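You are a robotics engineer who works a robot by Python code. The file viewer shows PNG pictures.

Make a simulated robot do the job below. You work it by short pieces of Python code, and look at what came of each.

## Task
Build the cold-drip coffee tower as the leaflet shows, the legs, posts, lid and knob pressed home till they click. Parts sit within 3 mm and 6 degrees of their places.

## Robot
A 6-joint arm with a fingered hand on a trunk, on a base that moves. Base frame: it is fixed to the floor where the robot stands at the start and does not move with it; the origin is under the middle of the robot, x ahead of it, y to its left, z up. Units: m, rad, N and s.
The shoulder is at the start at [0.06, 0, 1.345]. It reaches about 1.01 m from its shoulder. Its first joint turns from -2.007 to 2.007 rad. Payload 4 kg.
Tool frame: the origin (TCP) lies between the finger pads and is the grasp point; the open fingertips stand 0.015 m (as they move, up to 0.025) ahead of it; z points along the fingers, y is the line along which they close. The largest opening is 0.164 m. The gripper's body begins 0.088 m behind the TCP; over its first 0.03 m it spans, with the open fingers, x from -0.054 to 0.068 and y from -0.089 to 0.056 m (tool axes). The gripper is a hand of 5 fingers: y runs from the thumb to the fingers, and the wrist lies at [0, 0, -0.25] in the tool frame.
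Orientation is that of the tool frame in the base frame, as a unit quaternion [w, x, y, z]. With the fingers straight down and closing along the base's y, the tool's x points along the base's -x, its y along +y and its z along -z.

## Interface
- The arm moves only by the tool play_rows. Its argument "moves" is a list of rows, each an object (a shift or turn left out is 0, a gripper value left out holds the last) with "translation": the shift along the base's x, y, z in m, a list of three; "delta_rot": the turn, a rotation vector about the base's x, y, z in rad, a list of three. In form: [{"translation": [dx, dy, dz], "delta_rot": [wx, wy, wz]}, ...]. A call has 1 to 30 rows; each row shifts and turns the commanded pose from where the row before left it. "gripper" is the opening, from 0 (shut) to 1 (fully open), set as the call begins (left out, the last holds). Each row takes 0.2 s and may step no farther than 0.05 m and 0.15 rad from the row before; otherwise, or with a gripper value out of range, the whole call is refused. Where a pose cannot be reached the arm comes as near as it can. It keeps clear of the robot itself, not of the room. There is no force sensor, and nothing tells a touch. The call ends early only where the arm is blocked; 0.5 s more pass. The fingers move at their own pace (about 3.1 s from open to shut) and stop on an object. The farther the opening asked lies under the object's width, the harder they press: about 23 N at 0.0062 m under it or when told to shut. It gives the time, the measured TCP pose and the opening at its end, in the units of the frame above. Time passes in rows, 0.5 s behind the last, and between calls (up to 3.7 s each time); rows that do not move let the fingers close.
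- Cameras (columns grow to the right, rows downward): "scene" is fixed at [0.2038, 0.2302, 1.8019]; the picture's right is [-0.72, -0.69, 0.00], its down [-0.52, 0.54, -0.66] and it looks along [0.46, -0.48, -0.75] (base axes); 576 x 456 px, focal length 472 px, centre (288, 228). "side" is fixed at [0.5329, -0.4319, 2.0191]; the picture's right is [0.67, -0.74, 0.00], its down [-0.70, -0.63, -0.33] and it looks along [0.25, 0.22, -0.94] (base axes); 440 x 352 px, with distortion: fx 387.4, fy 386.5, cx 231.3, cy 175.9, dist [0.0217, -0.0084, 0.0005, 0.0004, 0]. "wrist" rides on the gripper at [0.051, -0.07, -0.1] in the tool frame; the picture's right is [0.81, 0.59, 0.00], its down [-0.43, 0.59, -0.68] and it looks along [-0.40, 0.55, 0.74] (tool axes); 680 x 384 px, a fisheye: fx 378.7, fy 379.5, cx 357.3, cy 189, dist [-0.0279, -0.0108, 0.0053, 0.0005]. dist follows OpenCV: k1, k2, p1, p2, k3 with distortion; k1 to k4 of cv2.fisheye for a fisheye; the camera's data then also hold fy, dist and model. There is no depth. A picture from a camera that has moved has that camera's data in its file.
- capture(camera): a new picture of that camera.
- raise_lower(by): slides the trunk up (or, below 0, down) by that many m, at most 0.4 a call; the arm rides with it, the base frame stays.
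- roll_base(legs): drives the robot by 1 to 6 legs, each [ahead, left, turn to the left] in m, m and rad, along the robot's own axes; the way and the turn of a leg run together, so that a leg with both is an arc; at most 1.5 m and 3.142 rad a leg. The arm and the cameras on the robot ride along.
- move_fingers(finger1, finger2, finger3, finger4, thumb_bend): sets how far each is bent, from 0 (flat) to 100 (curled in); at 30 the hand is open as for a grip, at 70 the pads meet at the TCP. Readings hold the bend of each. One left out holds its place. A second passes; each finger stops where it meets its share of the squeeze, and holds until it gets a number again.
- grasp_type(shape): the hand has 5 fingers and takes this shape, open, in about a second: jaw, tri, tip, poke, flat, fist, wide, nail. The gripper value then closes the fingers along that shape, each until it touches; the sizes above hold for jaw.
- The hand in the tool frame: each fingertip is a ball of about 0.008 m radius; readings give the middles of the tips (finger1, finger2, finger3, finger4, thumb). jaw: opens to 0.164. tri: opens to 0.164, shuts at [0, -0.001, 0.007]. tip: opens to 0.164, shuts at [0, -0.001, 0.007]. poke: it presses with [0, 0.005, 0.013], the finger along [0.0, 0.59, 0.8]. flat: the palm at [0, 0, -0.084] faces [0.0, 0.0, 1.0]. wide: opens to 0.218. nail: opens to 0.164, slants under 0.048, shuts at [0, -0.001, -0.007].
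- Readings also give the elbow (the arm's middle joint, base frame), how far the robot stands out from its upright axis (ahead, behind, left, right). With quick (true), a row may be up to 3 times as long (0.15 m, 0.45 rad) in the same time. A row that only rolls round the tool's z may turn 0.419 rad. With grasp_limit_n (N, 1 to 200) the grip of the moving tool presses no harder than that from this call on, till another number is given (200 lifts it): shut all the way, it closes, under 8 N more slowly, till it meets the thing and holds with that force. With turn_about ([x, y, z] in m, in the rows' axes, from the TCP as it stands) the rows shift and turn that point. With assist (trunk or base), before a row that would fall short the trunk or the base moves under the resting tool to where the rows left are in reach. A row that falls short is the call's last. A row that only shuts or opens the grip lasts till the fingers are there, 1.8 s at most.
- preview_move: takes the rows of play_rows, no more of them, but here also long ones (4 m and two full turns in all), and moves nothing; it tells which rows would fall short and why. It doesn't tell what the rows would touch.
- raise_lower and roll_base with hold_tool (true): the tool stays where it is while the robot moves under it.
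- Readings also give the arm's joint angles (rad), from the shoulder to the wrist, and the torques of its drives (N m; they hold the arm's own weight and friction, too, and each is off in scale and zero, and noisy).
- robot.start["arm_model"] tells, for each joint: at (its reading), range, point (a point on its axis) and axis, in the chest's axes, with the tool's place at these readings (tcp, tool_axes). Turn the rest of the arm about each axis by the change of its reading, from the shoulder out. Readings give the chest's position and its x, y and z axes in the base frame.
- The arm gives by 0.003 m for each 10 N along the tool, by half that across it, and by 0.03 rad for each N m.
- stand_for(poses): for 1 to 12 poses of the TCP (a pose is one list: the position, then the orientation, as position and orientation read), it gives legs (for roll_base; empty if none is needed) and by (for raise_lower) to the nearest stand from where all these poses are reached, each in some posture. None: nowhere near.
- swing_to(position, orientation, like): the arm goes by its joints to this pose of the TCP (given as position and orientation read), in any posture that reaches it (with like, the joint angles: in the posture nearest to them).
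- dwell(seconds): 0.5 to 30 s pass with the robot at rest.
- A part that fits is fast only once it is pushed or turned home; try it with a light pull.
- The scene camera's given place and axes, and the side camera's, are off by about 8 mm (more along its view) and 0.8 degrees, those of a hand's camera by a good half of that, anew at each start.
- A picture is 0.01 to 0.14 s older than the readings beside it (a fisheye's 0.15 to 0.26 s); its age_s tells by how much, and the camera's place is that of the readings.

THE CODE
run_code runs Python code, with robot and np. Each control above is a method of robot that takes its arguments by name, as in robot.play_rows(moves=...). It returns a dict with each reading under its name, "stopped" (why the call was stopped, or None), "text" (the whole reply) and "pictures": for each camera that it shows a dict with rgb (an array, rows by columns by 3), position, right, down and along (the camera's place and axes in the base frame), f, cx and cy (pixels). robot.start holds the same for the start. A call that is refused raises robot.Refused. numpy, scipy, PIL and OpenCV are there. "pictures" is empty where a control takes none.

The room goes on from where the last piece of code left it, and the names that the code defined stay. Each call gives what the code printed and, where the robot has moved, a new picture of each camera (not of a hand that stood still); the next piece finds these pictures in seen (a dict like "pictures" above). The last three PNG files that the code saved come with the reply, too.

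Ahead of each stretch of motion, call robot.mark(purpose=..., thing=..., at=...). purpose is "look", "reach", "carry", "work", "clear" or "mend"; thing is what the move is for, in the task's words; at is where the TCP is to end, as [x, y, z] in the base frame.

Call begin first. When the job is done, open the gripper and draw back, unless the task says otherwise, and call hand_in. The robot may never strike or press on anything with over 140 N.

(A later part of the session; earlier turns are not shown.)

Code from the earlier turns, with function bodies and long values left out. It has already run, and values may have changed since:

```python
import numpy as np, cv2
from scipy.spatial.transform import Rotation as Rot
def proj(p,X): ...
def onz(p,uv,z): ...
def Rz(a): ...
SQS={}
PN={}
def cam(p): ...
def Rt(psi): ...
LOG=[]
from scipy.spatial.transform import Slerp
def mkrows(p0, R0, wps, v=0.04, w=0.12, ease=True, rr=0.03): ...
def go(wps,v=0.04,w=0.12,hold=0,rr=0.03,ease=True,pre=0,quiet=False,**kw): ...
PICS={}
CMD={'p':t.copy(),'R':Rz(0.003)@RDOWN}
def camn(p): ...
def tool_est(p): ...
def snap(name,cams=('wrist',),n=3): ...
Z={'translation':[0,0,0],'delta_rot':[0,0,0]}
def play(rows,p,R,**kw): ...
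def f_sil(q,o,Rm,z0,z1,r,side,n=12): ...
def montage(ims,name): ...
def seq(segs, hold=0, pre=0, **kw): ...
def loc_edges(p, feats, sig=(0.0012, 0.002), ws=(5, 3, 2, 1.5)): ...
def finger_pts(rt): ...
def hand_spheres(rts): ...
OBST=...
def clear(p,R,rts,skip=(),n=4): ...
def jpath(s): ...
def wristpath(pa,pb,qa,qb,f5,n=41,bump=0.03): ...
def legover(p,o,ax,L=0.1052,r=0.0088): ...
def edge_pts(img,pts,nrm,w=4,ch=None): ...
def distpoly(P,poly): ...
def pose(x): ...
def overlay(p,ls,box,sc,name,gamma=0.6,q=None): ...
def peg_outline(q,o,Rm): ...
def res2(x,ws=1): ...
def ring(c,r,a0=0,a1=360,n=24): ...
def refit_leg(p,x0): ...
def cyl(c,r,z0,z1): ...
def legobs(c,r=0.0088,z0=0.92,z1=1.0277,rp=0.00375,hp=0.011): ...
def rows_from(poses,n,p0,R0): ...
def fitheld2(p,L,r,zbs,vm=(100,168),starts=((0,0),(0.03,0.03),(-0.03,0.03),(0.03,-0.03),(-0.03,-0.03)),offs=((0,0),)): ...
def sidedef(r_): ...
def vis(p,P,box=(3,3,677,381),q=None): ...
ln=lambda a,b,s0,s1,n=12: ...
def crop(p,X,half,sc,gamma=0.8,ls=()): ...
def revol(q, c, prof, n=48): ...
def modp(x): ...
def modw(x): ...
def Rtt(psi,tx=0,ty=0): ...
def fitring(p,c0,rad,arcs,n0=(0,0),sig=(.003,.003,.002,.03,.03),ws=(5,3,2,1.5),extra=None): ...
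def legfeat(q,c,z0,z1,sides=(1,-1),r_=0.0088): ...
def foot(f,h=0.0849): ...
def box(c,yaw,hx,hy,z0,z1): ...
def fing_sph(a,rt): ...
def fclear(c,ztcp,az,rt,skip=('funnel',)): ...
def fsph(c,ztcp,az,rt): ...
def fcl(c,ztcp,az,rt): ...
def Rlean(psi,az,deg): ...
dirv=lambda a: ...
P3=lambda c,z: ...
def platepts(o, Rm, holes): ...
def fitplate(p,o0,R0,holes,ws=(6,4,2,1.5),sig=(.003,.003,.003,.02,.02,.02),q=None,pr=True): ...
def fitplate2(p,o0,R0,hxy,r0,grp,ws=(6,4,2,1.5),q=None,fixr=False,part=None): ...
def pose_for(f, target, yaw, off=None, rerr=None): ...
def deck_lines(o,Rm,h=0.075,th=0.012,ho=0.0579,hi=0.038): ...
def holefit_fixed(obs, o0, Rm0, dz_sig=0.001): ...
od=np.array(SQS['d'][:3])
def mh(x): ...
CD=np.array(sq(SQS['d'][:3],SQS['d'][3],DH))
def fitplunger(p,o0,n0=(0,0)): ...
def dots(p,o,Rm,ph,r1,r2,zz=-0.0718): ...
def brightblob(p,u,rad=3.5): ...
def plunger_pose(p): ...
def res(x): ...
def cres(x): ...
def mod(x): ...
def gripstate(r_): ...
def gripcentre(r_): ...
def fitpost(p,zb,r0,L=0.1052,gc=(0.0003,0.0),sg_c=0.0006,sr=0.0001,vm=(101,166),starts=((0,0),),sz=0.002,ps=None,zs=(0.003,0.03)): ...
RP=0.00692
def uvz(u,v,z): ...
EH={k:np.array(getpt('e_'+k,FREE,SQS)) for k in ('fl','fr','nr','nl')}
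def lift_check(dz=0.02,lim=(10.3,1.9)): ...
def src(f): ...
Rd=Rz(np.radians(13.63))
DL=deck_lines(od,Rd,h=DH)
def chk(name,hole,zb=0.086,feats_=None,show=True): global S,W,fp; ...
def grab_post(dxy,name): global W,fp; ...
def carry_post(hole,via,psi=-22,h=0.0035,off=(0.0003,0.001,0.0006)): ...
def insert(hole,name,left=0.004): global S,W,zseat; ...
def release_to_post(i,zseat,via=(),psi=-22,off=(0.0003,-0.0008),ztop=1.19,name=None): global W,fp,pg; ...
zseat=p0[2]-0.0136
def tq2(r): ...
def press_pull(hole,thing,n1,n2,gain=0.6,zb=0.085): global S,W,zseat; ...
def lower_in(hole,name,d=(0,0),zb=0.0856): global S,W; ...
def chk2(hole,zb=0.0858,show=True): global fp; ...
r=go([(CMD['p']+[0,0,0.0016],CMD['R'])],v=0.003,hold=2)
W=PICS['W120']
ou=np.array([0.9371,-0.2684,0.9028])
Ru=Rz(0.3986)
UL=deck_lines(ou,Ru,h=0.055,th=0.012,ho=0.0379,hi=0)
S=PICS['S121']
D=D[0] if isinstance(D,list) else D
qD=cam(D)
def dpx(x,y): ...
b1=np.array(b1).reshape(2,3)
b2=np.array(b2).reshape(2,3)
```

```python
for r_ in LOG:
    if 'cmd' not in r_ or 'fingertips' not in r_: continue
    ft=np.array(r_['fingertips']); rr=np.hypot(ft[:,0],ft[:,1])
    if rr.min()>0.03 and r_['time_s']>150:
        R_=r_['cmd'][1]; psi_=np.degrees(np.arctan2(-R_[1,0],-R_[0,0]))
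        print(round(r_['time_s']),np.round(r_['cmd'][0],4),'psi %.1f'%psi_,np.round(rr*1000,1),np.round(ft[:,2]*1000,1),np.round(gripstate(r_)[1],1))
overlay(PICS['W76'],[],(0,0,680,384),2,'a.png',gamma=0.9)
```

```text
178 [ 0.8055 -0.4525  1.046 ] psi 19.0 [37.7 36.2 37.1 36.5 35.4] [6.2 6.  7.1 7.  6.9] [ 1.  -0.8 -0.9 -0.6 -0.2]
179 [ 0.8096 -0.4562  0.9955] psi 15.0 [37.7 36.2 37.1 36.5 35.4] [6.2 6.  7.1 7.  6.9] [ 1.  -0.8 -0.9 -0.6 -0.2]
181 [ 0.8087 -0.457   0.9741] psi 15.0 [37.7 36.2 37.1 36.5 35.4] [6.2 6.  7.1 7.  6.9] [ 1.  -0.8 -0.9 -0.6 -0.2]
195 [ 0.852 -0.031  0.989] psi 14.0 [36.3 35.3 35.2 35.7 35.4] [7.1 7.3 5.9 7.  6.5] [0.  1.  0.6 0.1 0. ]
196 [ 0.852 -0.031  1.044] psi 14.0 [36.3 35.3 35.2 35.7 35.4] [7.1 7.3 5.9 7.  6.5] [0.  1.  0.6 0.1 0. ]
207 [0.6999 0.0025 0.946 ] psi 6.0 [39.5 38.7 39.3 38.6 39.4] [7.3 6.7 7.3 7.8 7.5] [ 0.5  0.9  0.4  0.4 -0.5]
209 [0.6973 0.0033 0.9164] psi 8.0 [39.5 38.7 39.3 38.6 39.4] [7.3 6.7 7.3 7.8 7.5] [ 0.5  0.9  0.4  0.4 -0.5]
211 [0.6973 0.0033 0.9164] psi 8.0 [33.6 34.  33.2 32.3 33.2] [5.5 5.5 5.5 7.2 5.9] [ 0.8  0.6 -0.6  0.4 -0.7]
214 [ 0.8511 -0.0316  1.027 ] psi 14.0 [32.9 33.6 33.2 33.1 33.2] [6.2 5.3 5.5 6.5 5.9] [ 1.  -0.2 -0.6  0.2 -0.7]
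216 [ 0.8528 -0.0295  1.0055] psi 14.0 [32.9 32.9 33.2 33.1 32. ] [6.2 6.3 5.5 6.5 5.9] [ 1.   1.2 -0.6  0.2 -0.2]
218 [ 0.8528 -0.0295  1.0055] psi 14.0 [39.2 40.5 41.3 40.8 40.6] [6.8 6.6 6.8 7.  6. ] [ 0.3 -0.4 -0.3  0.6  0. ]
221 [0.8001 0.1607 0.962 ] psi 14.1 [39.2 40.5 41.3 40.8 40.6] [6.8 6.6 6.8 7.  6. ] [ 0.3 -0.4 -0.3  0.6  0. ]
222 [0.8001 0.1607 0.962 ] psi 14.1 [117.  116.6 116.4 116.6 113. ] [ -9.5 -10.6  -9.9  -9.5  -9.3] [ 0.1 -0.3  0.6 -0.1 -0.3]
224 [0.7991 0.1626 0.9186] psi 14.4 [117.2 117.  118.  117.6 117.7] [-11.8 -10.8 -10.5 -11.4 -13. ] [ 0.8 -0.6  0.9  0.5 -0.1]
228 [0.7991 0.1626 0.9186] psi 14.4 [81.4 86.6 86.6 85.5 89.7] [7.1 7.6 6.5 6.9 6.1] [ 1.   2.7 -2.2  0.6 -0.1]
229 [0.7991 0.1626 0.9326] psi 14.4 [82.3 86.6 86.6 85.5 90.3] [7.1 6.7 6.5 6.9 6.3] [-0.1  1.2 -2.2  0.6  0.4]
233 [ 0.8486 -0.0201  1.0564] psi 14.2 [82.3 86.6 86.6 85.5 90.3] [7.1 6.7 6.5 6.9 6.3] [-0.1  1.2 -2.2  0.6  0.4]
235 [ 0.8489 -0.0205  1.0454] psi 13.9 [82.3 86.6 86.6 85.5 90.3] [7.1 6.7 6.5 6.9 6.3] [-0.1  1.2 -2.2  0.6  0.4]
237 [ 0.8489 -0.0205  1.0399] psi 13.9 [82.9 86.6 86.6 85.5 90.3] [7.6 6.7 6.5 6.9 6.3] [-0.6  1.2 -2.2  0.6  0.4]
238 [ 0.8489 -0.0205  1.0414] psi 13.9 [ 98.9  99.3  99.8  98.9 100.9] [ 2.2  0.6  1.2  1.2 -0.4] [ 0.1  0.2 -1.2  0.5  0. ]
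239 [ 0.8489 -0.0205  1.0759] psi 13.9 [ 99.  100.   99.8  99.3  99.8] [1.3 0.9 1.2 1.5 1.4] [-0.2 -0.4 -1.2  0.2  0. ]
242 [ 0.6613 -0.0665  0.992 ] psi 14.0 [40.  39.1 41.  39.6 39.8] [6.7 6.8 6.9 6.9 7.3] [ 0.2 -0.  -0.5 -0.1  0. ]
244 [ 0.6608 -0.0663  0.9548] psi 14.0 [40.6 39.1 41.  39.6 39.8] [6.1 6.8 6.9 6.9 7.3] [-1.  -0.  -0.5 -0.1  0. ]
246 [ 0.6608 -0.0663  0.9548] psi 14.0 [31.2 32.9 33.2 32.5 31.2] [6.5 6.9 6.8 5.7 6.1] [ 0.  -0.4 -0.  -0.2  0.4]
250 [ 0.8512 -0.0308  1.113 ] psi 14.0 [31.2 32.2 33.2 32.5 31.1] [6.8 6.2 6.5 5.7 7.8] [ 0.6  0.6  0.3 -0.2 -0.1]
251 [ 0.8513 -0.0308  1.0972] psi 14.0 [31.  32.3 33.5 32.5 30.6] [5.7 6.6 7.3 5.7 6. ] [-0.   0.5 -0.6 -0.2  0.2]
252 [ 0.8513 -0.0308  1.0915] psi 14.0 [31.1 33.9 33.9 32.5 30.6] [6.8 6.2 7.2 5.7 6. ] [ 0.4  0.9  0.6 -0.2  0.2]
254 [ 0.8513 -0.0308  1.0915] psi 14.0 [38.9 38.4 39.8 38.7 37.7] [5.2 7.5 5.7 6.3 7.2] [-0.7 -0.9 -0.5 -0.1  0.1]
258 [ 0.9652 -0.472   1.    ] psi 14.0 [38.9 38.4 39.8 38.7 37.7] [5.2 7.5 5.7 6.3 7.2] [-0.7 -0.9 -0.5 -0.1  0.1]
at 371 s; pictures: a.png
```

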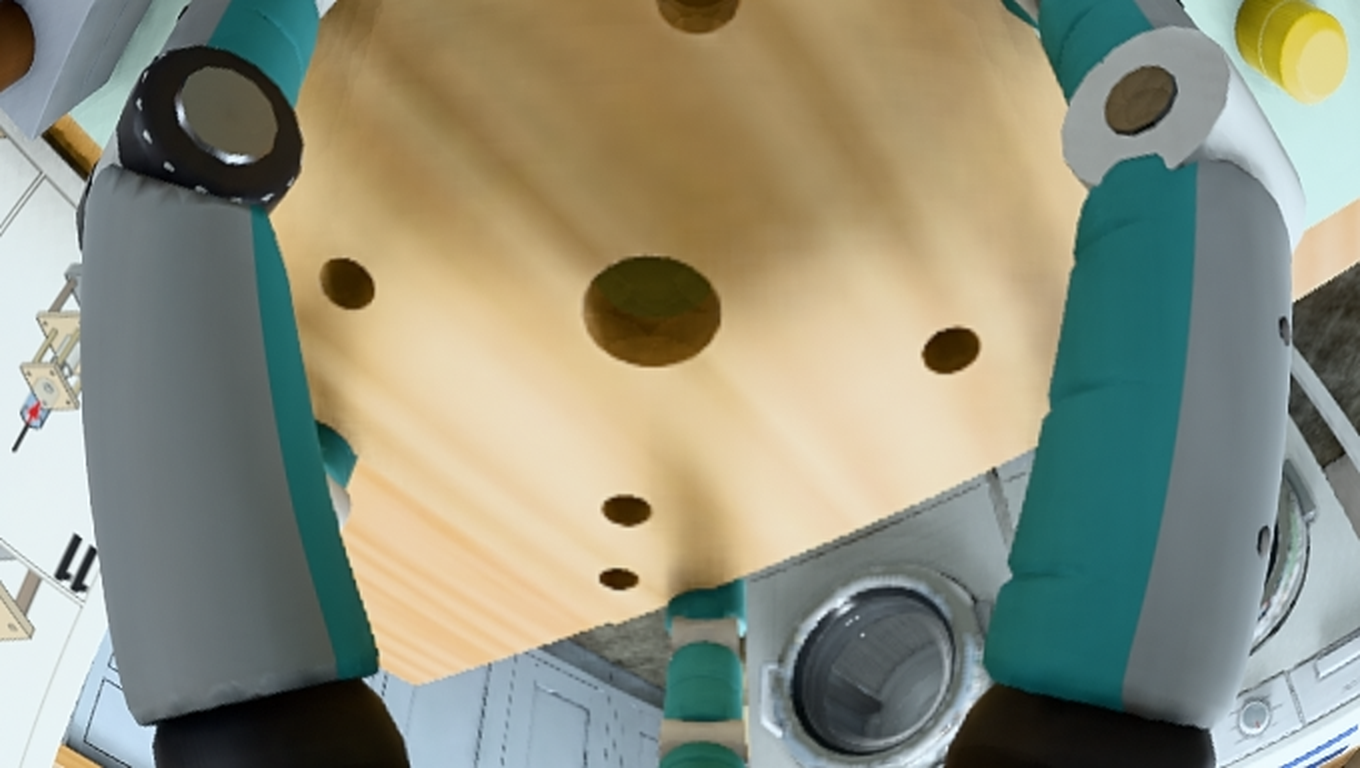

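```python
psi_u=np.degrees(0.3986)-90; Rg=Rt(psi_u)
pgu=np.array([*ou[:2],0.9055])+Rg@np.array([0,0.0064,0])-[-0.0005,0.0008,0]; print(pgu)
p0=CMD['p'].copy(); R_=CMD['R']; ztop=1.187
wps=[(np.array([0.885,-0.19,1.185]),Rt(-50)),(np.array([pgu[0],pgu[1],1.08]),Rg),(pgu+[0,0,0.03],Rg)]
rows,pe,Re=mkrows(np.array([*p0[:2],ztop]),R_,wps,v=0.04,rr=0.04)
p_=np.array([*p0[:2],ztop]); Rr=R_; worst=[]
for rw in rows:
    p_=p_+rw['translation']; Rr=Rot.from_rotvec(rw['delta_rot']).as_matrix()@Rr; worst.append(clear(p_,Rr,[0.078]*5,n=1)[0])
print(worst, clear(pgu,Rg,[0.078]*5,n=5))
if min(w[1] for w in worst)>8:
    robot.mark(purpose='clear',thing='post 4',at=[float(p0[0]),float(p0[1]),ztop])
    ps_=np.array([p0[0],p0[1],zseat+0.0003])
    r=play([{'translation':[0,0,float(ps_[2]-p0[2])],'delta_rot':[0,0,0]}],ps_,R_)
    r=seq([([(np.array([*p0[:2],ztop]),R_)],dict(v=0.025))],pre=3,gripper=0.105,grasp_limit_n=8)
    robot.mark(purpose='reach',thing='small deck',at=[float(x) for x in pgu])
    r=go(wps,v=0.04,rr=0.04,hold=2,gripper=0.645,grasp_limit_n=18); sidedef(r)
    W,S,D=snap('122',('wrist','scene','side'))
    overlay(W,UL,(0,0,680,384),2,'a.png',gamma=0.9)
```

```text
[ 0.9435 -0.2667  0.9055]
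[('post3', 14.0), ('post3', 31.8), ('post3', 21.5), ('post3', 42.6), ('post3', 69.3), ('post4', 92.6), ('deck', 96.3), ('leaflet', 92.2), ('leaflet', 73.0), ('leaflet', 54.5), ('udeck', 36.0), ('udeck', 20.7)] [('mat', -1.3), ('udeck', 5.4), ('leaflet', 12.9), ('bat0', 27.2), ('bat1', 75.8)]
t 371.9 cmd [ 0.8258 -0.0753  1.1262] read-cmd [-1.6  1.2  0.2] rot [0.5 1.9 0.7] gap 0.0050
   bend [69.0, 67.0, 68.0, 68.0, 69.0] tq [-1.15, -21.3, -0.06, -9.52, 0.09, -0.08, -0.1] q [-0.51, 0.59, 0.0, 1.705, 0.0, 0.846, -0.522] chest [0.2773, -0.3466, 1.344]
t 374.5 cmd [ 0.8258 -0.0753  1.187 ] read-cmd [-2.2 -0.2  1.4] rot [0.5 1.9 0.7] gap 0.0230
   bend [64.0, 64.0, 65.0, 64.0, 65.0] tq [-0.5, -20.3, -0.36, -9.07, -0.03, 0.16, -0.1] q [-0.508, 0.496, 0.0, 1.681, 0.0, 0.963, -0.522] chest [0.2773, -0.3466, 1.3439]
t 377.4 cmd [ 0.9435 -0.2667  0.9355] read-cmd [-3.5  0.1 -1.8] rot [2.8 0.6 0.1] gap 0.1402
   bend [36.0, 36.0, 36.0, 36.0, 36.0] tq [-0.57, -25.69, -0.31, -7.69, 0.01, 0.01, -0.09] q [-0.133, 1.073, 0.0, 1.405, 0.007, 0.663, -0.269] chest [0.2776, -0.3471, 1.3446]
   r [77.6 77.9 77.  77.8 78.9] side [-0.7 -0.6 -0.1 -0.1 -0.4] z [7.  7.3 6.9 6.9 7.3]
   snap 122 cam-cmd [-2.9  0.  -1.7] rot [ 3.6  0.5 -1.8]
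at 377 s; pictures: scene, wrist, side, a.png
```

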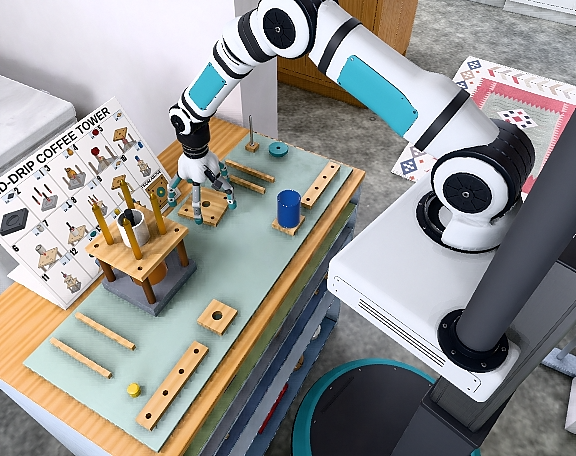

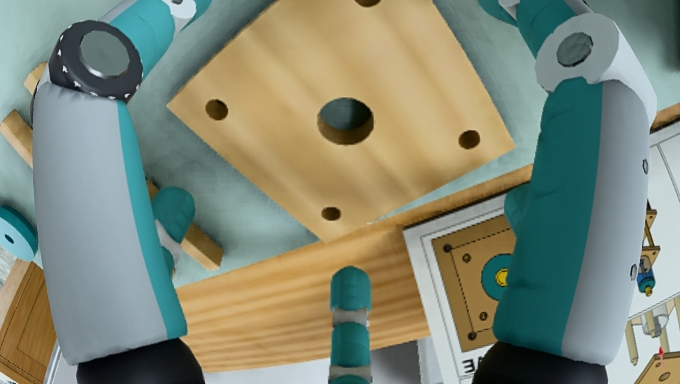

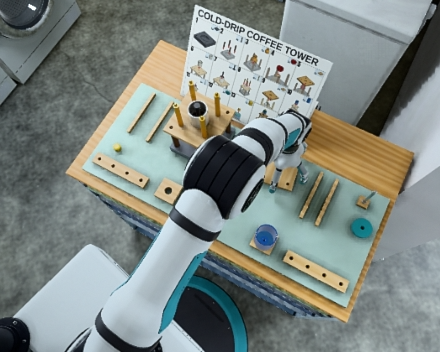

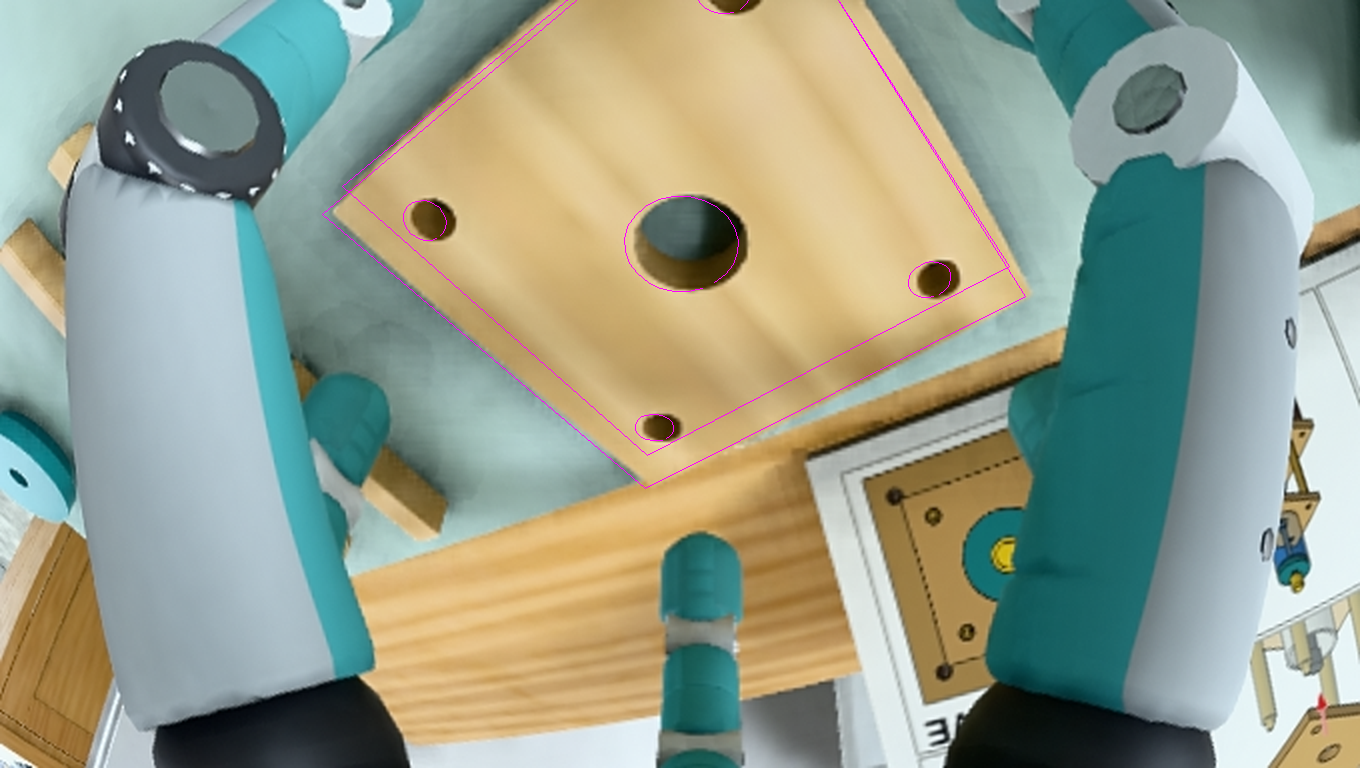

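```python
HU=[(a*0.0379,b*0.0379) for a in (1,-1) for b in (1,-1)]+[(0,0)]
fu=fitplate2(W,ou+[0,0.002,0],Ru,HU,[0.0048,0.0115],[0,0,0,0,1],ws=(7,4,2,1.5))
print(fu['t']-CMD['p'],Rot.from_matrix(fu['R']@CMD['R'].T).as_rotvec())
overlay(W,deck_lines(fu['o'],fu['Rm'],h=0.055,ho=0.0379,hi=0),(130,0,560,270),3,'a.png',gamma=0.9)
print(np.degrees(Rot.from_matrix(fu['Rt']).as_euler('zyx')))
```

```text
plate [ 0.9374 -0.2664  0.9028] yaw 22.98 tilt [-0.27 -0.02] r [ 4.93 11.45] rms 0.16 [-0.0, -0.1, 0.09, 0.03] in tool [ 1.24 -2.65 30.93] sd [0.06 0.04 0.09 2.03 1.57 1.3 ]
[-0.0032  0.0001 -0.0018] [ 0.0033  0.0005 -0.001 ]
[-89.7952   0.2702 179.787 ]
at 377 s; pictures: a.png
```

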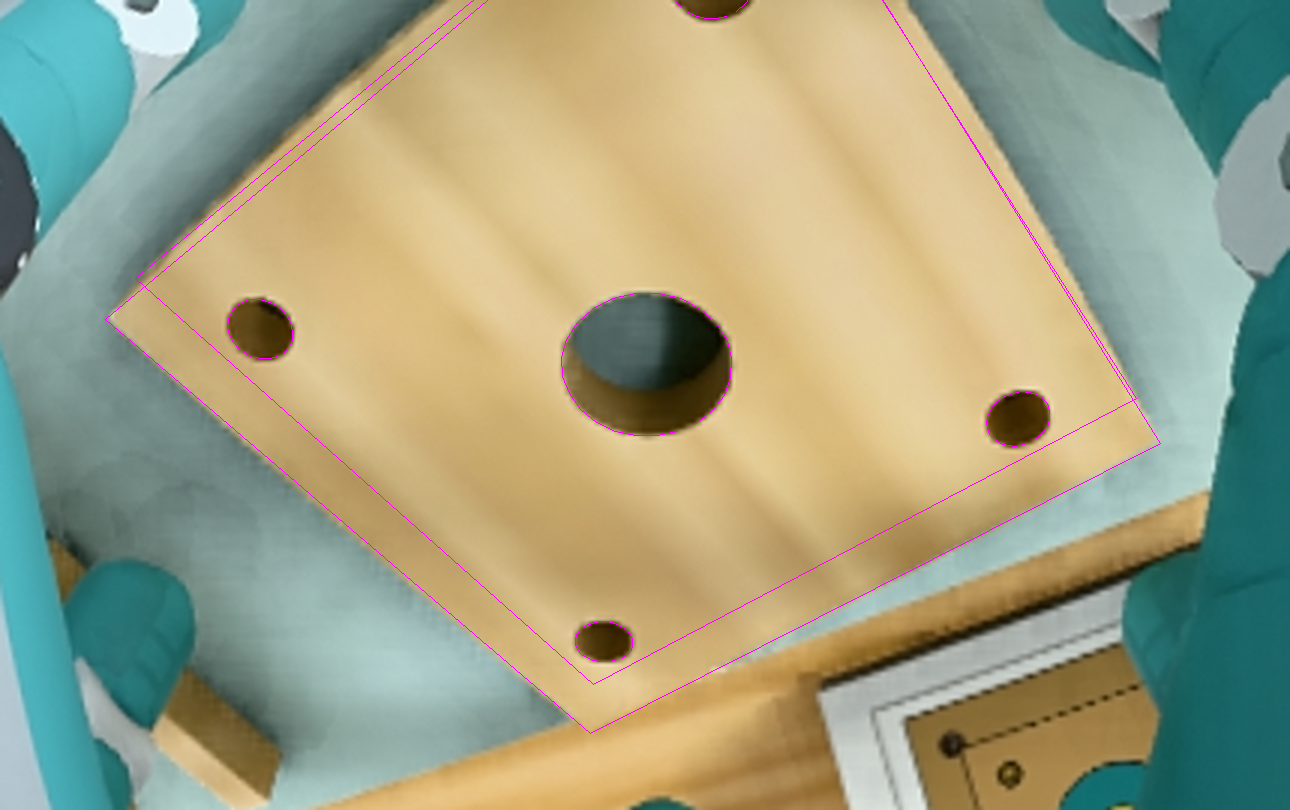

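```python
tt=fu['t']+fu['R']@(fu['ot']-np.array([0,-0.0064,0.0032])); pc=tt-np.array([-0.0022,0.0003,-0.0008]); print(tt,pc)
r=go([(pc+[0,0,0.014],CMD['R']),(pc,CMD['R'])],v=0.009,hold=2,rr=0.004); sidedef(r)
W,S=snap('123',('wrist','scene'))
fu=fitplate2(W,fu['o'],Ru,HU,[0.0049,0.0115],[0,0,0,0,1],ws=(8,5,3,1.5))
print(fu['t']-CMD['p'],np.degrees(Rot.from_matrix(fu['Rt']).as_euler('zyx')))
overlay(W,deck_lines(fu['o'],fu['Rm'],h=0.055,ho=0.0379,hi=0),(0,0,680,384),2,'a.png',gamma=0.9)
```

```text
[ 0.9433 -0.264   0.906 ] [ 0.9455 -0.2643  0.9068]
t 379.1 cmd [ 0.9455 -0.2643  0.9068] read-cmd [-1.4 -0.2  0.1] rot [0.  0.  0.1] gap 0.1403
   bend [36.0, 36.0, 36.0, 36.0, 36.0] tq [-0.55, -26.58, -0.43, -7.16, 0.06, 0.07, -0.11] q [-0.136, 1.138, 0.0, 1.354, 0.005, 0.648, -0.265] chest [0.2777, -0.347, 1.3445]
   r [77.6 77.9 77.  78.4 78.9] side [-0.7 -0.6 -0.1  0.2 -0.4] z [7.  7.3 6.9 6.5 7.3]
   snap 123 cam-cmd [-2.7  0.   0.3] rot [ 0.8  0.4 -1.3]
plate [ 0.9367 -0.2668  0.9026] yaw 22.87 tilt [0.05 0.19] r [ 4.96 11.46] rms 0.14 [-0.08, -0.08, 0.08, 0.11, 0.02] in tool [ 0.38 -7.09  4.45] sd [0.05 0.03 0.06 0.96 1.08 0.59]
[-0.002  -0.0001  0.0002] [ -89.9232    0.1872 -179.8829]
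at 379 s; pictures: scene, wrist, side, a.png
```

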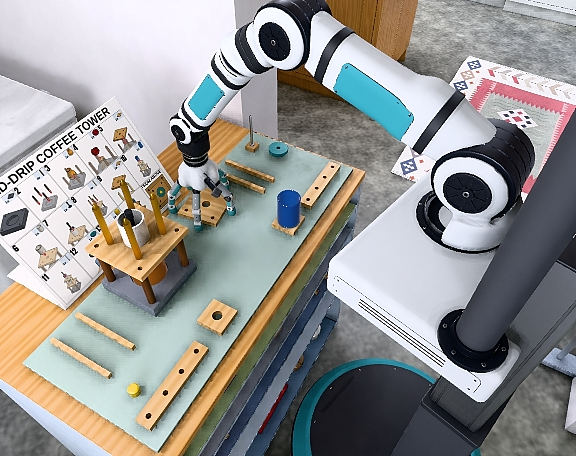

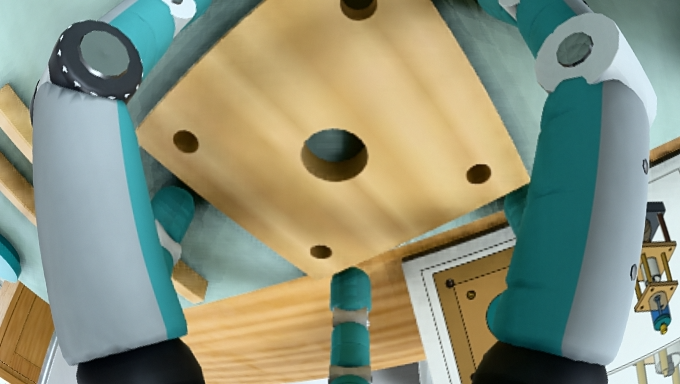

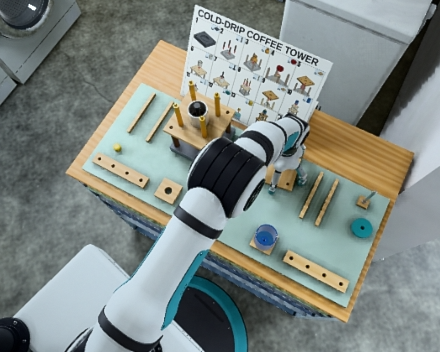

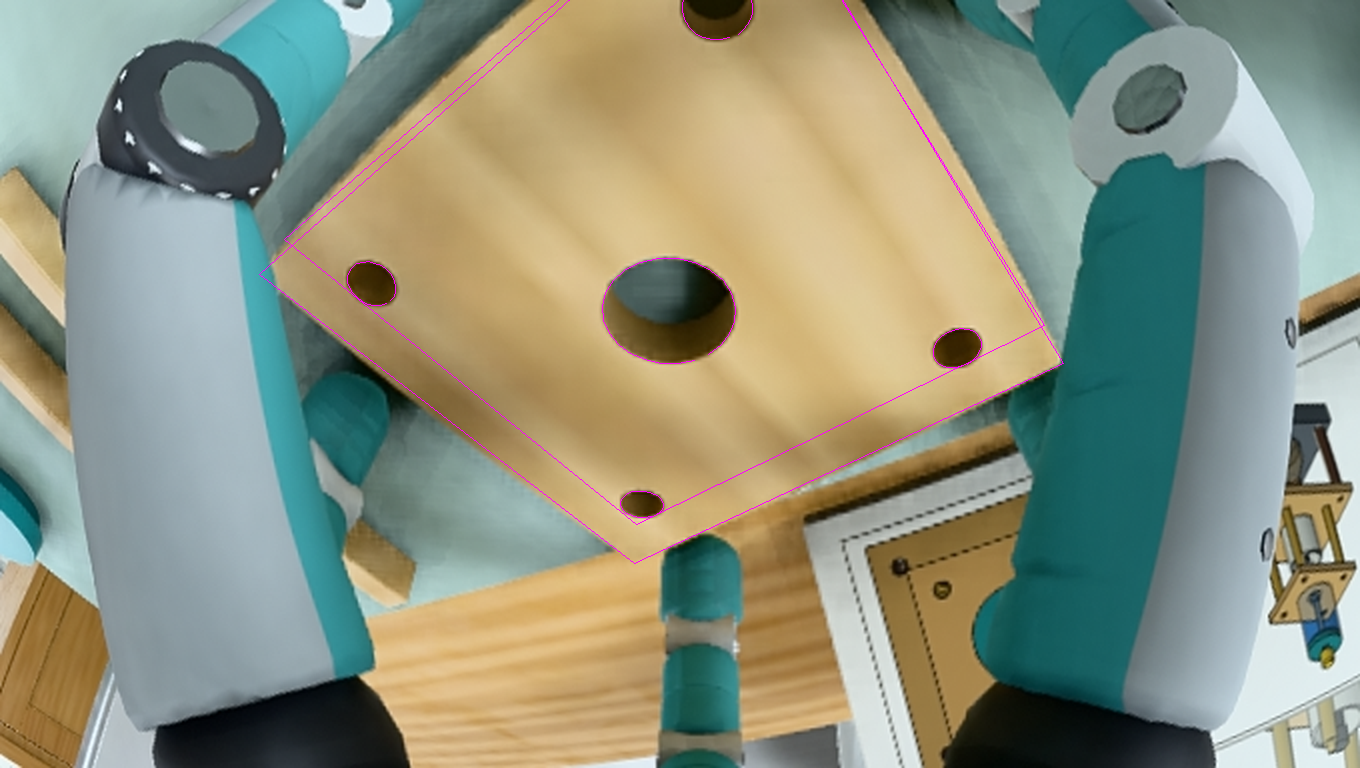

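```python
pc=CMD['p']+[0,0,-0.0014]
r=play([{'translation':[0,0,-0.0014],'delta_rot':[0,0,0]},Z,Z,Z,Z],pc,CMD['R'],gripper=0,grasp_limit_n=14); sidedef(r)
rr,sd=gripstate(r)
if rr.min()>58 and rr.max()<73:
    robot.mark(purpose='carry',thing='small deck',at=[float(od[0]),float(od[1]),1.162])
    r=go([(pc+[0,0,0.016],CMD['R'])],v=0.006,hold=2); sidedef(r)
W,S=snap('124',('wrist','scene'))
t,R=tool_est(W)
fu=fitplate2(W,t+R@np.array([0.0003,-0.0068,0.0035]),Ru,HU,[0.0049,0.0115],[0,0,0,0,1],ws=(8,5,3,1.5))
print(fu['t']-CMD['p'],np.degrees(Rot.from_matrix(fu['Rt']).as_euler('zyx')))
overlay(W,deck_lines(fu['o'],fu['Rm'],h=0.055,ho=0.0379,hi=0),(0,0,680,384),2,'a.png',gamma=0.9)
```

```text
t 380.6 cmd [ 0.9455 -0.2643  0.9054] read-cmd [-1.4  0.5  1.6] rot [-0.5 -4.4  0.1] gap 0.1181
   bend [42.0, 41.0, 41.0, 43.0, 41.0] tq [-0.66, -25.13, -0.16, -6.46, 0.03, -0.03, -0.14] q [-0.136, 1.136, 0.0, 1.36, 0.003, 0.639, -0.264] chest [0.2775, -0.348, 1.3453]
   r [64.9 66.8 66.4 64.1 71. ] side [ 0.2 -0.1 -0.7 -0.7 -0.4] z [5.1 5.3 6.8 6.8 6.3]
t 382.3 cmd [ 0.9455 -0.2643  0.9214] read-cmd [-1.3  0.4 -1.3] rot [2.2 3.3 0.1] gap 0.1103
   bend [43.0, 44.0, 44.0, 43.0, 42.0] tq [-0.82, -27.16, -0.44, -7.77, -0.01, 0.08, -0.1] q [-0.136, 1.105, 0.0, 1.377, 0.007, 0.658, -0.267] chest [0.278, -0.3458, 1.3441]
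   r [63.3 61.3 61.7 62.6 69.3] side [-0.4  3.7 -2.8  0.2 -0.6] z [6.4 6.  6.9 6.  6.1]
   snap 124 cam-cmd [-4.2  0.7  0.9] rot [ 4.3 -0.5 -2.1]
plate [ 0.933  -0.2659  0.9166] yaw 22.34 tilt [0.64 0.04] r [ 4.94 11.46] rms 0.17 [0.06, -0.15, 0.16, 0.01, 0.01] in tool [ 1.73 -9.77  4.68] sd [0.04 0.03 0.06 1.2  1.16 0.81]
[-0.0028  0.0005 -0.0002] [ -90.4359   -0.0069 -179.3762]
at 382 s; pictures: scene, wrist, side, a.png
```

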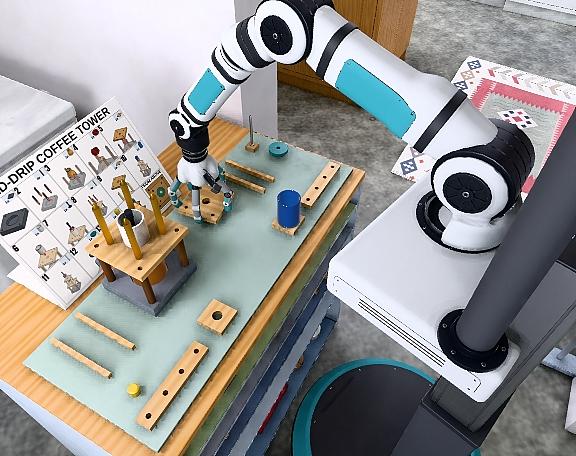

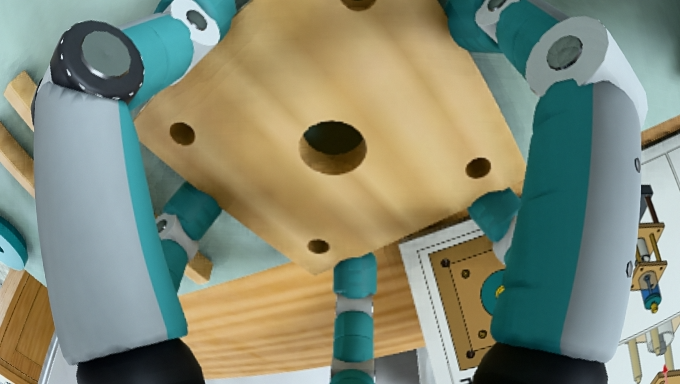

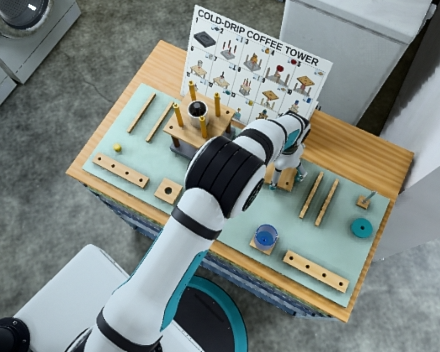

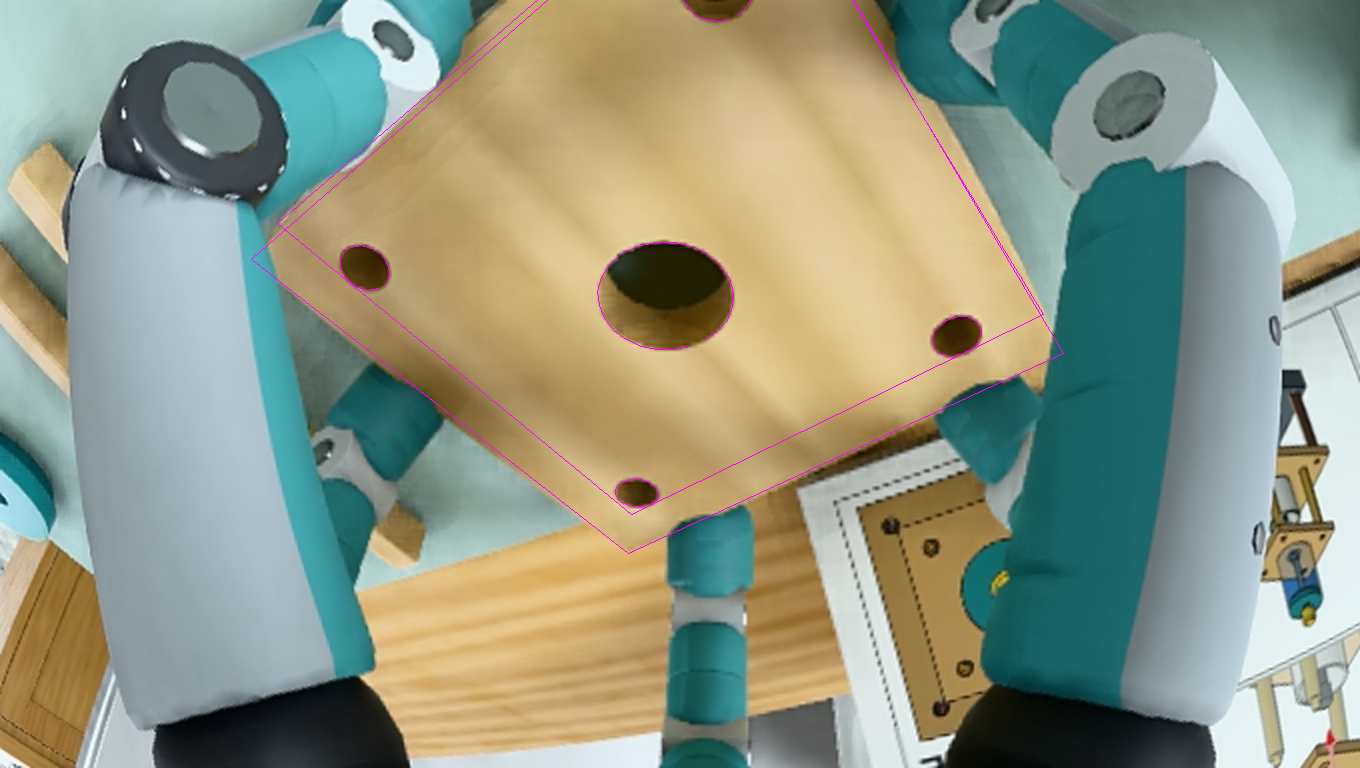

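```python
ph,Rh=pose_for(fu,np.array([*od[:2],1.1755]),np.radians(13.63),off=np.array([-0.0008,0.0005,0.0003]),rerr=np.array([0.002,0.002,-0.002]))
print(ph,np.degrees(Rot.from_matrix(Rh@Rt(-76.37).T).as_rotvec()))
p0=CMD['p'].copy(); R_=CMD['R']
Rmid=Slerp([0,1],Rot.from_matrix([R_,Rh]))(0.6).as_matrix()
wps=[(p0+[-0.005,0.003,0.06],R_),(np.array([0.915,-0.21,1.205]),Rmid),(ph+[0.003,-0.02,0.03],Rh),(ph+[0,0,0.014],Rh)]
del OBST['udeck']
rows,pe,Re=mkrows(p0,R_,wps,v=0.03,rr=0.03)
p_=p0.copy(); Rr=R_; worst=[]
gx=np.array([[a,b,c] for a in np.linspace(-0.055,0.055,12) for b in np.linspace(-0.055,0.055,12) for c in (0,-0.012)])
for rw in rows:
    p_=p_+rw['translation']; Rr=Rot.from_rotvec(rw['delta_rot']).as_matrix()@Rr
    Pd=p_+(fu['ot']+gx@fu['Rt'].T)@Rr.T
    worst.append((clear(p_,Rr,[0.064]*5,n=1,skip=('mat',))[0],min((round(float(fn(Pd).min())*1000),k) for k,fn in OBST.items() if k!='mat')))
print(worst)
if min(min(w[0][1],w[1][0]) for w in worst)>9:
    r=seq([(wps,dict(v=0.03,rr=0.03)),([(ph,Rh)],dict(v=0.005))],hold=3); sidedef(r)
    W,S,D=snap('125',('wrist','scene','side'))
    t,R=tool_est(W)
    fu=fitplate2(W,t+R@fu['ot'],R@fu['Rt'],HU,[0.0049,0.0115],[0,0,0,0,1],ws=(5,3,1.5))
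    print(fu['t']-CMD['p'])
    PINS=[ring([*EH[k][:2],1.158],0.002) for k in EH]
    overlay(W,deck_lines(fu['o'],fu['Rm'],h=0.055,ho=0.0379,hi=0)[2:]+PINS+DL,(0,0,680,384),2,'a.png',gamma=0.9)
```

```text
[ 0.8626 -0.0294  1.18  ] [ 0.0282 -0.7213  0.5513]
[(('leaflet', 38.5), (46, 'leaflet')), (('leaflet', 54.9), (63, 'leaflet')), (('leaflet', 71.1), (79, 'leaflet')), (('deck', 84.6), (95, 'leaflet')), (('deck', 81.0), (91, 'deck')), (('deck', 84.9), (88, 'deck')), (('post4', 92.5), (94, 'deck')), (('post4', 88.7), (103, 'post3')), (('post4', 85.1), (96, 'post3')), (('post4', 84.0), (86, 'post3')), (('post4', 65.8), (65, 'post3')), (('post4', 46.9), (42, 'post3')), (('post4', 39.0), (33, 'post3')), (('post3', 38.8), (34, 'post3')), (('post4', 35.6), (34, 'post3')), (('post1', 33.5), (27, 'post1')), (('post1', 25.2), (19, 'post1'))]
t 387.2 cmd [ 0.8626 -0.0294  1.18  ] read-cmd [-2.6  0.7 -1.4] rot [-0.7  2.6  0.7] gap 0.1107
   bend [43.0, 44.0, 44.0, 43.0, 42.0] tq [-0.91, -23.36, -0.13, -10.16, 0.0, 0.14, -0.09] q [-0.548, 0.641, 0.0, 1.466, -0.007, 1.025, 0.305] chest [0.2774, -0.346, 1.3444]
   r [63.5 60.5 60.9 62.5 69.3] side [-0.6  2.2 -0.9  1.6 -0.6] z [6.2 6.4 6.9 5.7 6.1]
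   snap 125 cam-cmd [-3.6 -1.3 -0.3] rot [-1.5  1.1  1. ]
plate [ 0.8487 -0.0305  1.1744] yaw 13.87 tilt [0.11 0.22] r [ 4.92 11.48] rms 0.16 [0.06, -0.07, -0.07, -0.0, -0.03] in tool [  1.93 -10.72   4.61] sd [0.04 0.04 0.06 1.39 1.17 1.03]
[-0.0031 -0.0003 -0.0009]
at 387 s; pictures: scene, wrist, side, a.png
```

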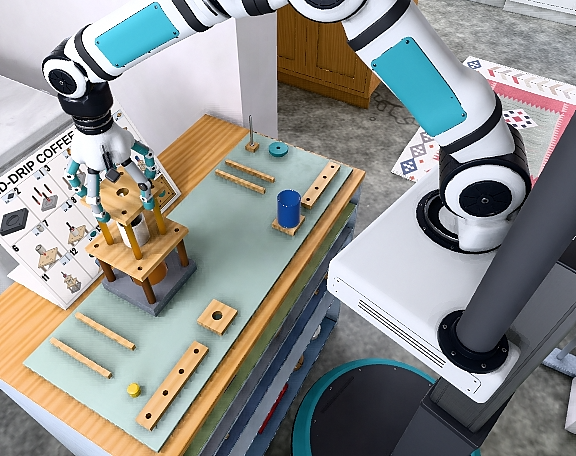

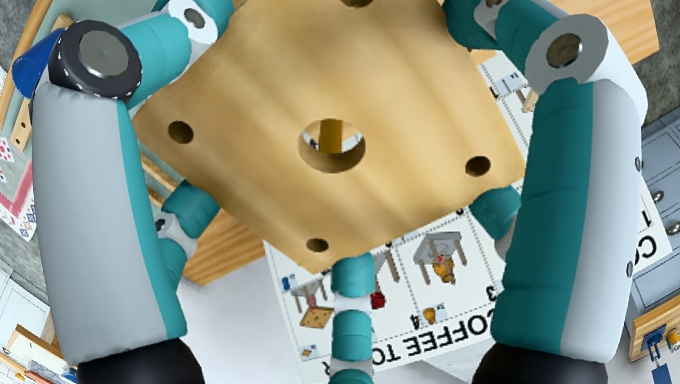

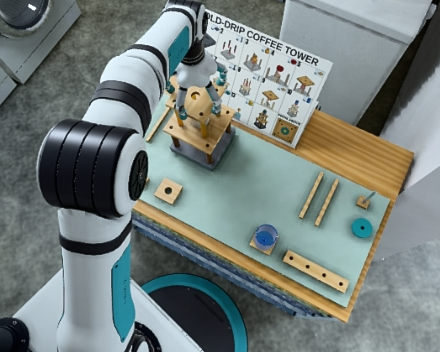

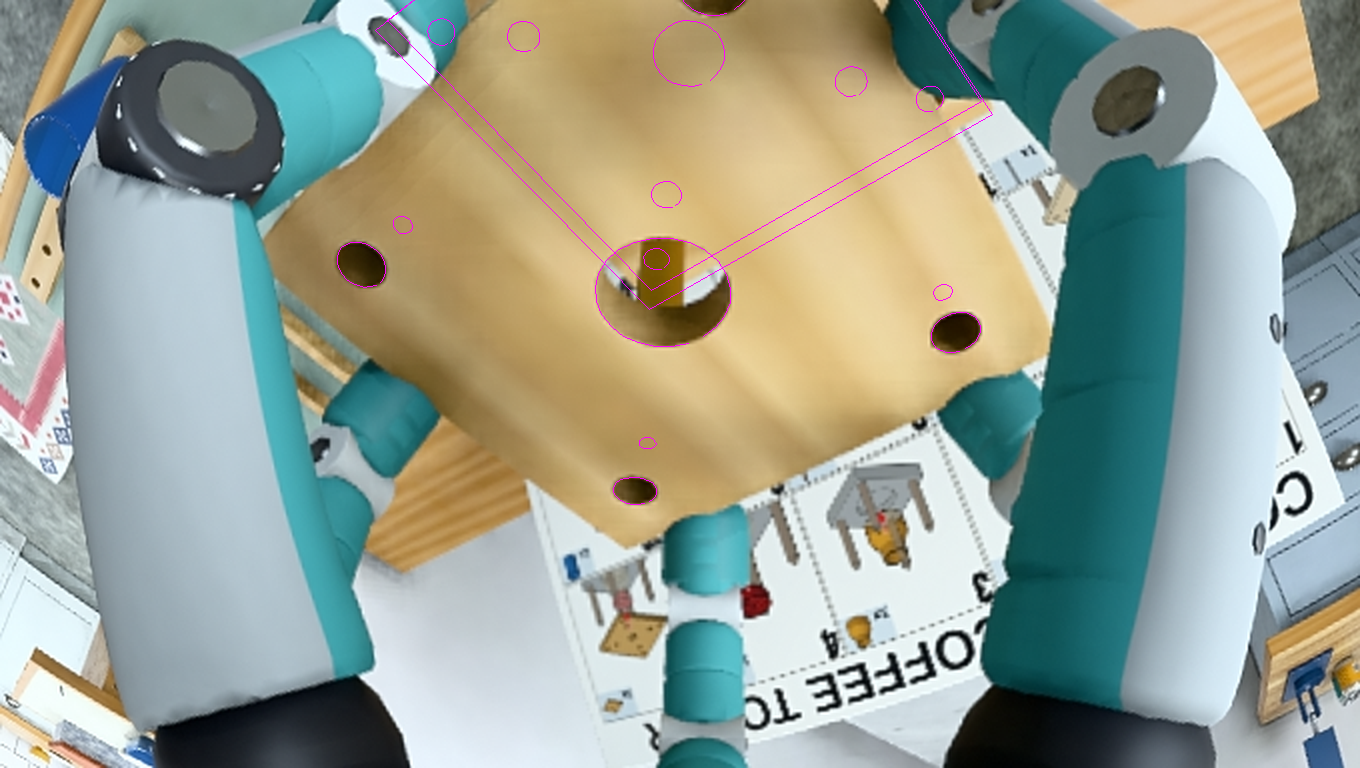

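```python
UL2=deck_lines(fu['o'],fu['Rm'],h=0.055,ho=0.0379,hi=0)
def postlines(p):
    ls=[]
    for k in EH:
        q,l=legover(p,EH[k],[0,0,1],r=RP); ls+=l
    return ls
montage([crop(S,fu['o']-[0,0,0.04],45,7,ls=UL2+postlines(S)),crop(S,fu['o']-[0,0,0.04],45,7)],'a.png')
montage([crop(D,fu['o']-[0,0,0.04],40,8,ls=UL2+postlines(D)),crop(D,fu['o']-[0,0,0.04],40,8)],'b.png')
q,l3=legover(W,EH['fr'],[0,0,1],r=RP)
montage([overlay(W,l3,(290,110,380,180),7,None),overlay(W,DL,(450,30,520,100),7,None)],'c.png')
```

```text
at 387 s; pictures: a.png, b.png, c.png
```

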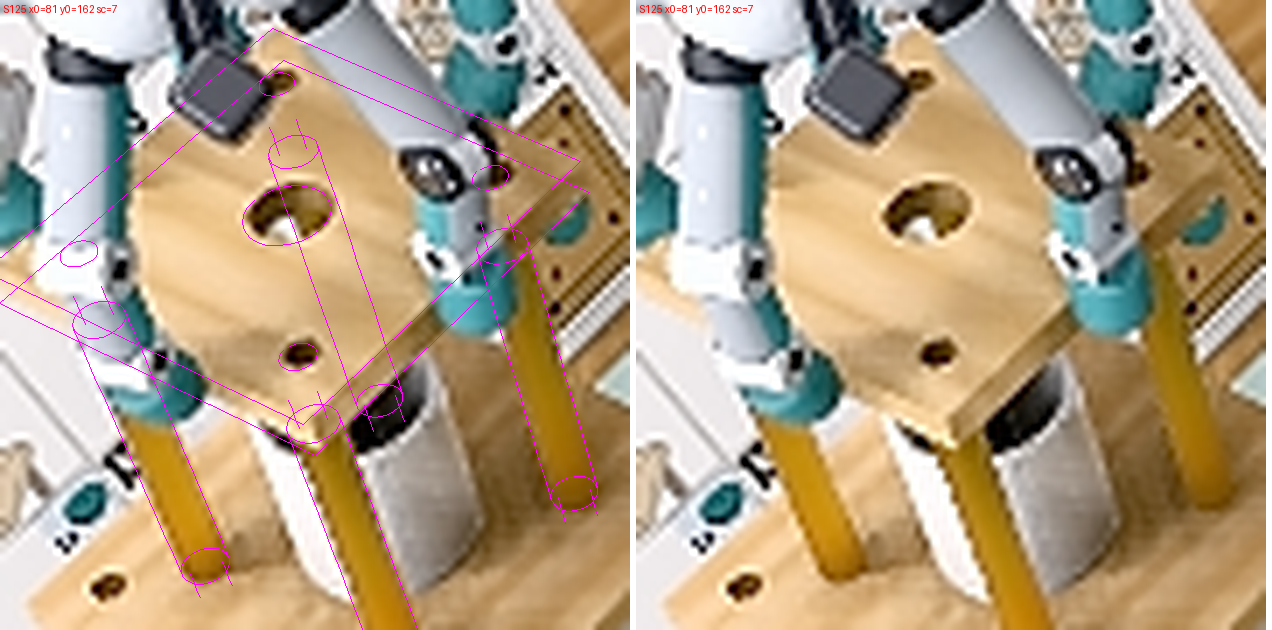

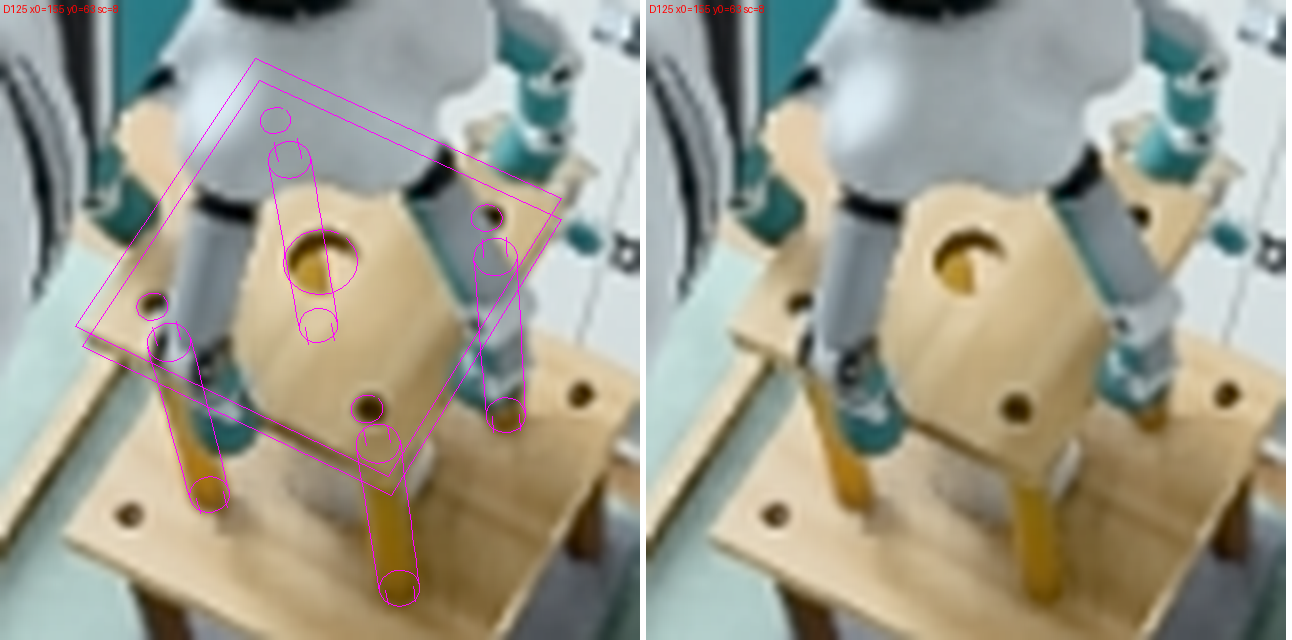

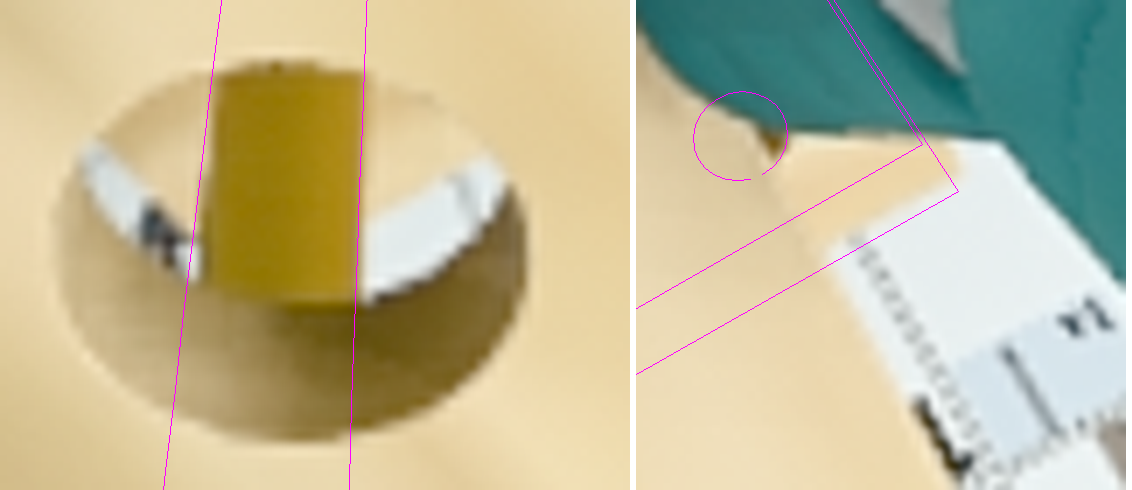

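```python
q=camn(W)
def seg_in(a,b,boxes,n=400):
    X=ln(a,b,0,1,n); uv=proj(q,X); out=[]
    for x0,y0,x1,y1 in boxes:
        k=(uv[:,0]>x0)&(uv[:,0]<x1)&(uv[:,1]>y0)&(uv[:,1]<y1)
        if k.sum()>3: i=np.where(k)[0]; out.append(ln(X[i[0]],X[i[-1]],0,1,8))
    return out
F=seg_in(CD[0],CD[1],[(479,50,493,70),(344,130,356,145)])+seg_in(CD[1],CD[2],[(305,128,317,146)])+seg_in(CD[0],CD[3],[(490,52,500,56)])
F+=[f_sil(q,EH['fr'],np.eye(3),0.024,0.044,RP,s,10) for s in (1,-1)]
print([np.round(proj(q,f_[[0,-1]]),0).tolist() for f_ in F])
W_fused=PN.get(id(W))
f=loc_edges(W,F,sig=(0.002,0.0015),ws=(4,3,2,1.5))
t,R=tool_est(W); print('tool-cmd',t-CMD['p'])
fu=fitplate2(W,t+R@fu['ot'],R@fu['Rt'],HU,[0.0049,0.0115],[0,0,0,0,1],ws=(3,1.5))
print('deck-od',np.round((fu['o']-od)*1000,2))
q,l3=legover(W,EH['fr'],[0,0,1],r=RP)
montage([overlay(W,l3+F,(290,110,380,180),7,None),overlay(W,F,(450,30,520,100),7,None)],'c.png')
h=0.0379
x=holefit_fixed([(S,-h,h,0.0049),(D,-h,-h,0.0049)],fu['o'],fu['Rm'],dz_sig=0.0004)
x2=holefit_fixed([(S,0.0579,0.0579,0.0048),(S,-0.0579,0.0579,0.0048),(S,-0.0579,-0.0579,0.0048),(D,-0.0579,0.0579,0.0048),(D,-0.0579,-0.0579,0.0048),(D,0.0579,-0.0579,0.0048)],od,Rd,dz_sig=0.0004)
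```

```text
[[[493.0, 58.0], [479.0, 66.0]], [[356.0, 135.0], [344.0, 142.0]], [[316.0, 146.0], [305.0, 135.0]], [[495.0, 56.0], [493.0, 52.0]], [[321.0, 114.0], [319.0, 131.0]], [[342.0, 115.0], [341.0, 133.0]]]
  loc W125 [-0.19  1.69  0.68  0.37  1.34  0.44] rms 0.11 [0.0, -0.05, 0.1, 0.01, -0.25, 0.34]
tool-cmd [-0.0017 -0.0013 -0.0002]
plate [ 0.8502 -0.0314  1.1751] yaw 13.82 tilt [0.12 0.32] r [ 4.92 11.48] rms 0.16 [0.07, -0.07, -0.17, -0.0, -0.03] in tool [  1.95 -10.72   4.6 ] sd [0.04 0.04 0.06 1.45 1.17 1.08]
deck-od [ -1.82  -1.84 133.32]
   S125 -0.0379 0.0379 [0.55 0.44];   D125 -0.0379 -0.0379 [-0.04  0.45];
 shift mm [-1.05 -0.21 -0.37] yaw deg 0.20 rms px 0.08
   S125 0.0579 0.0579 [0.23 0.18];   S125 -0.0579 0.0579 [0.04 0.27];   S125 -0.0579 -0.0579 [0.3  0.36];   D125 -0.0579 0.0579 [-0.2  -0.01];   D125 -0.0579 -0.0579 [-0.17  0.19];   D125 0.0579 -0.0579 [-0.15  0.11];
 shift mm [-0.66  0.06 -0.12] yaw deg -0.15 rms px 0.07
at 387 s; pictures: c.png
```

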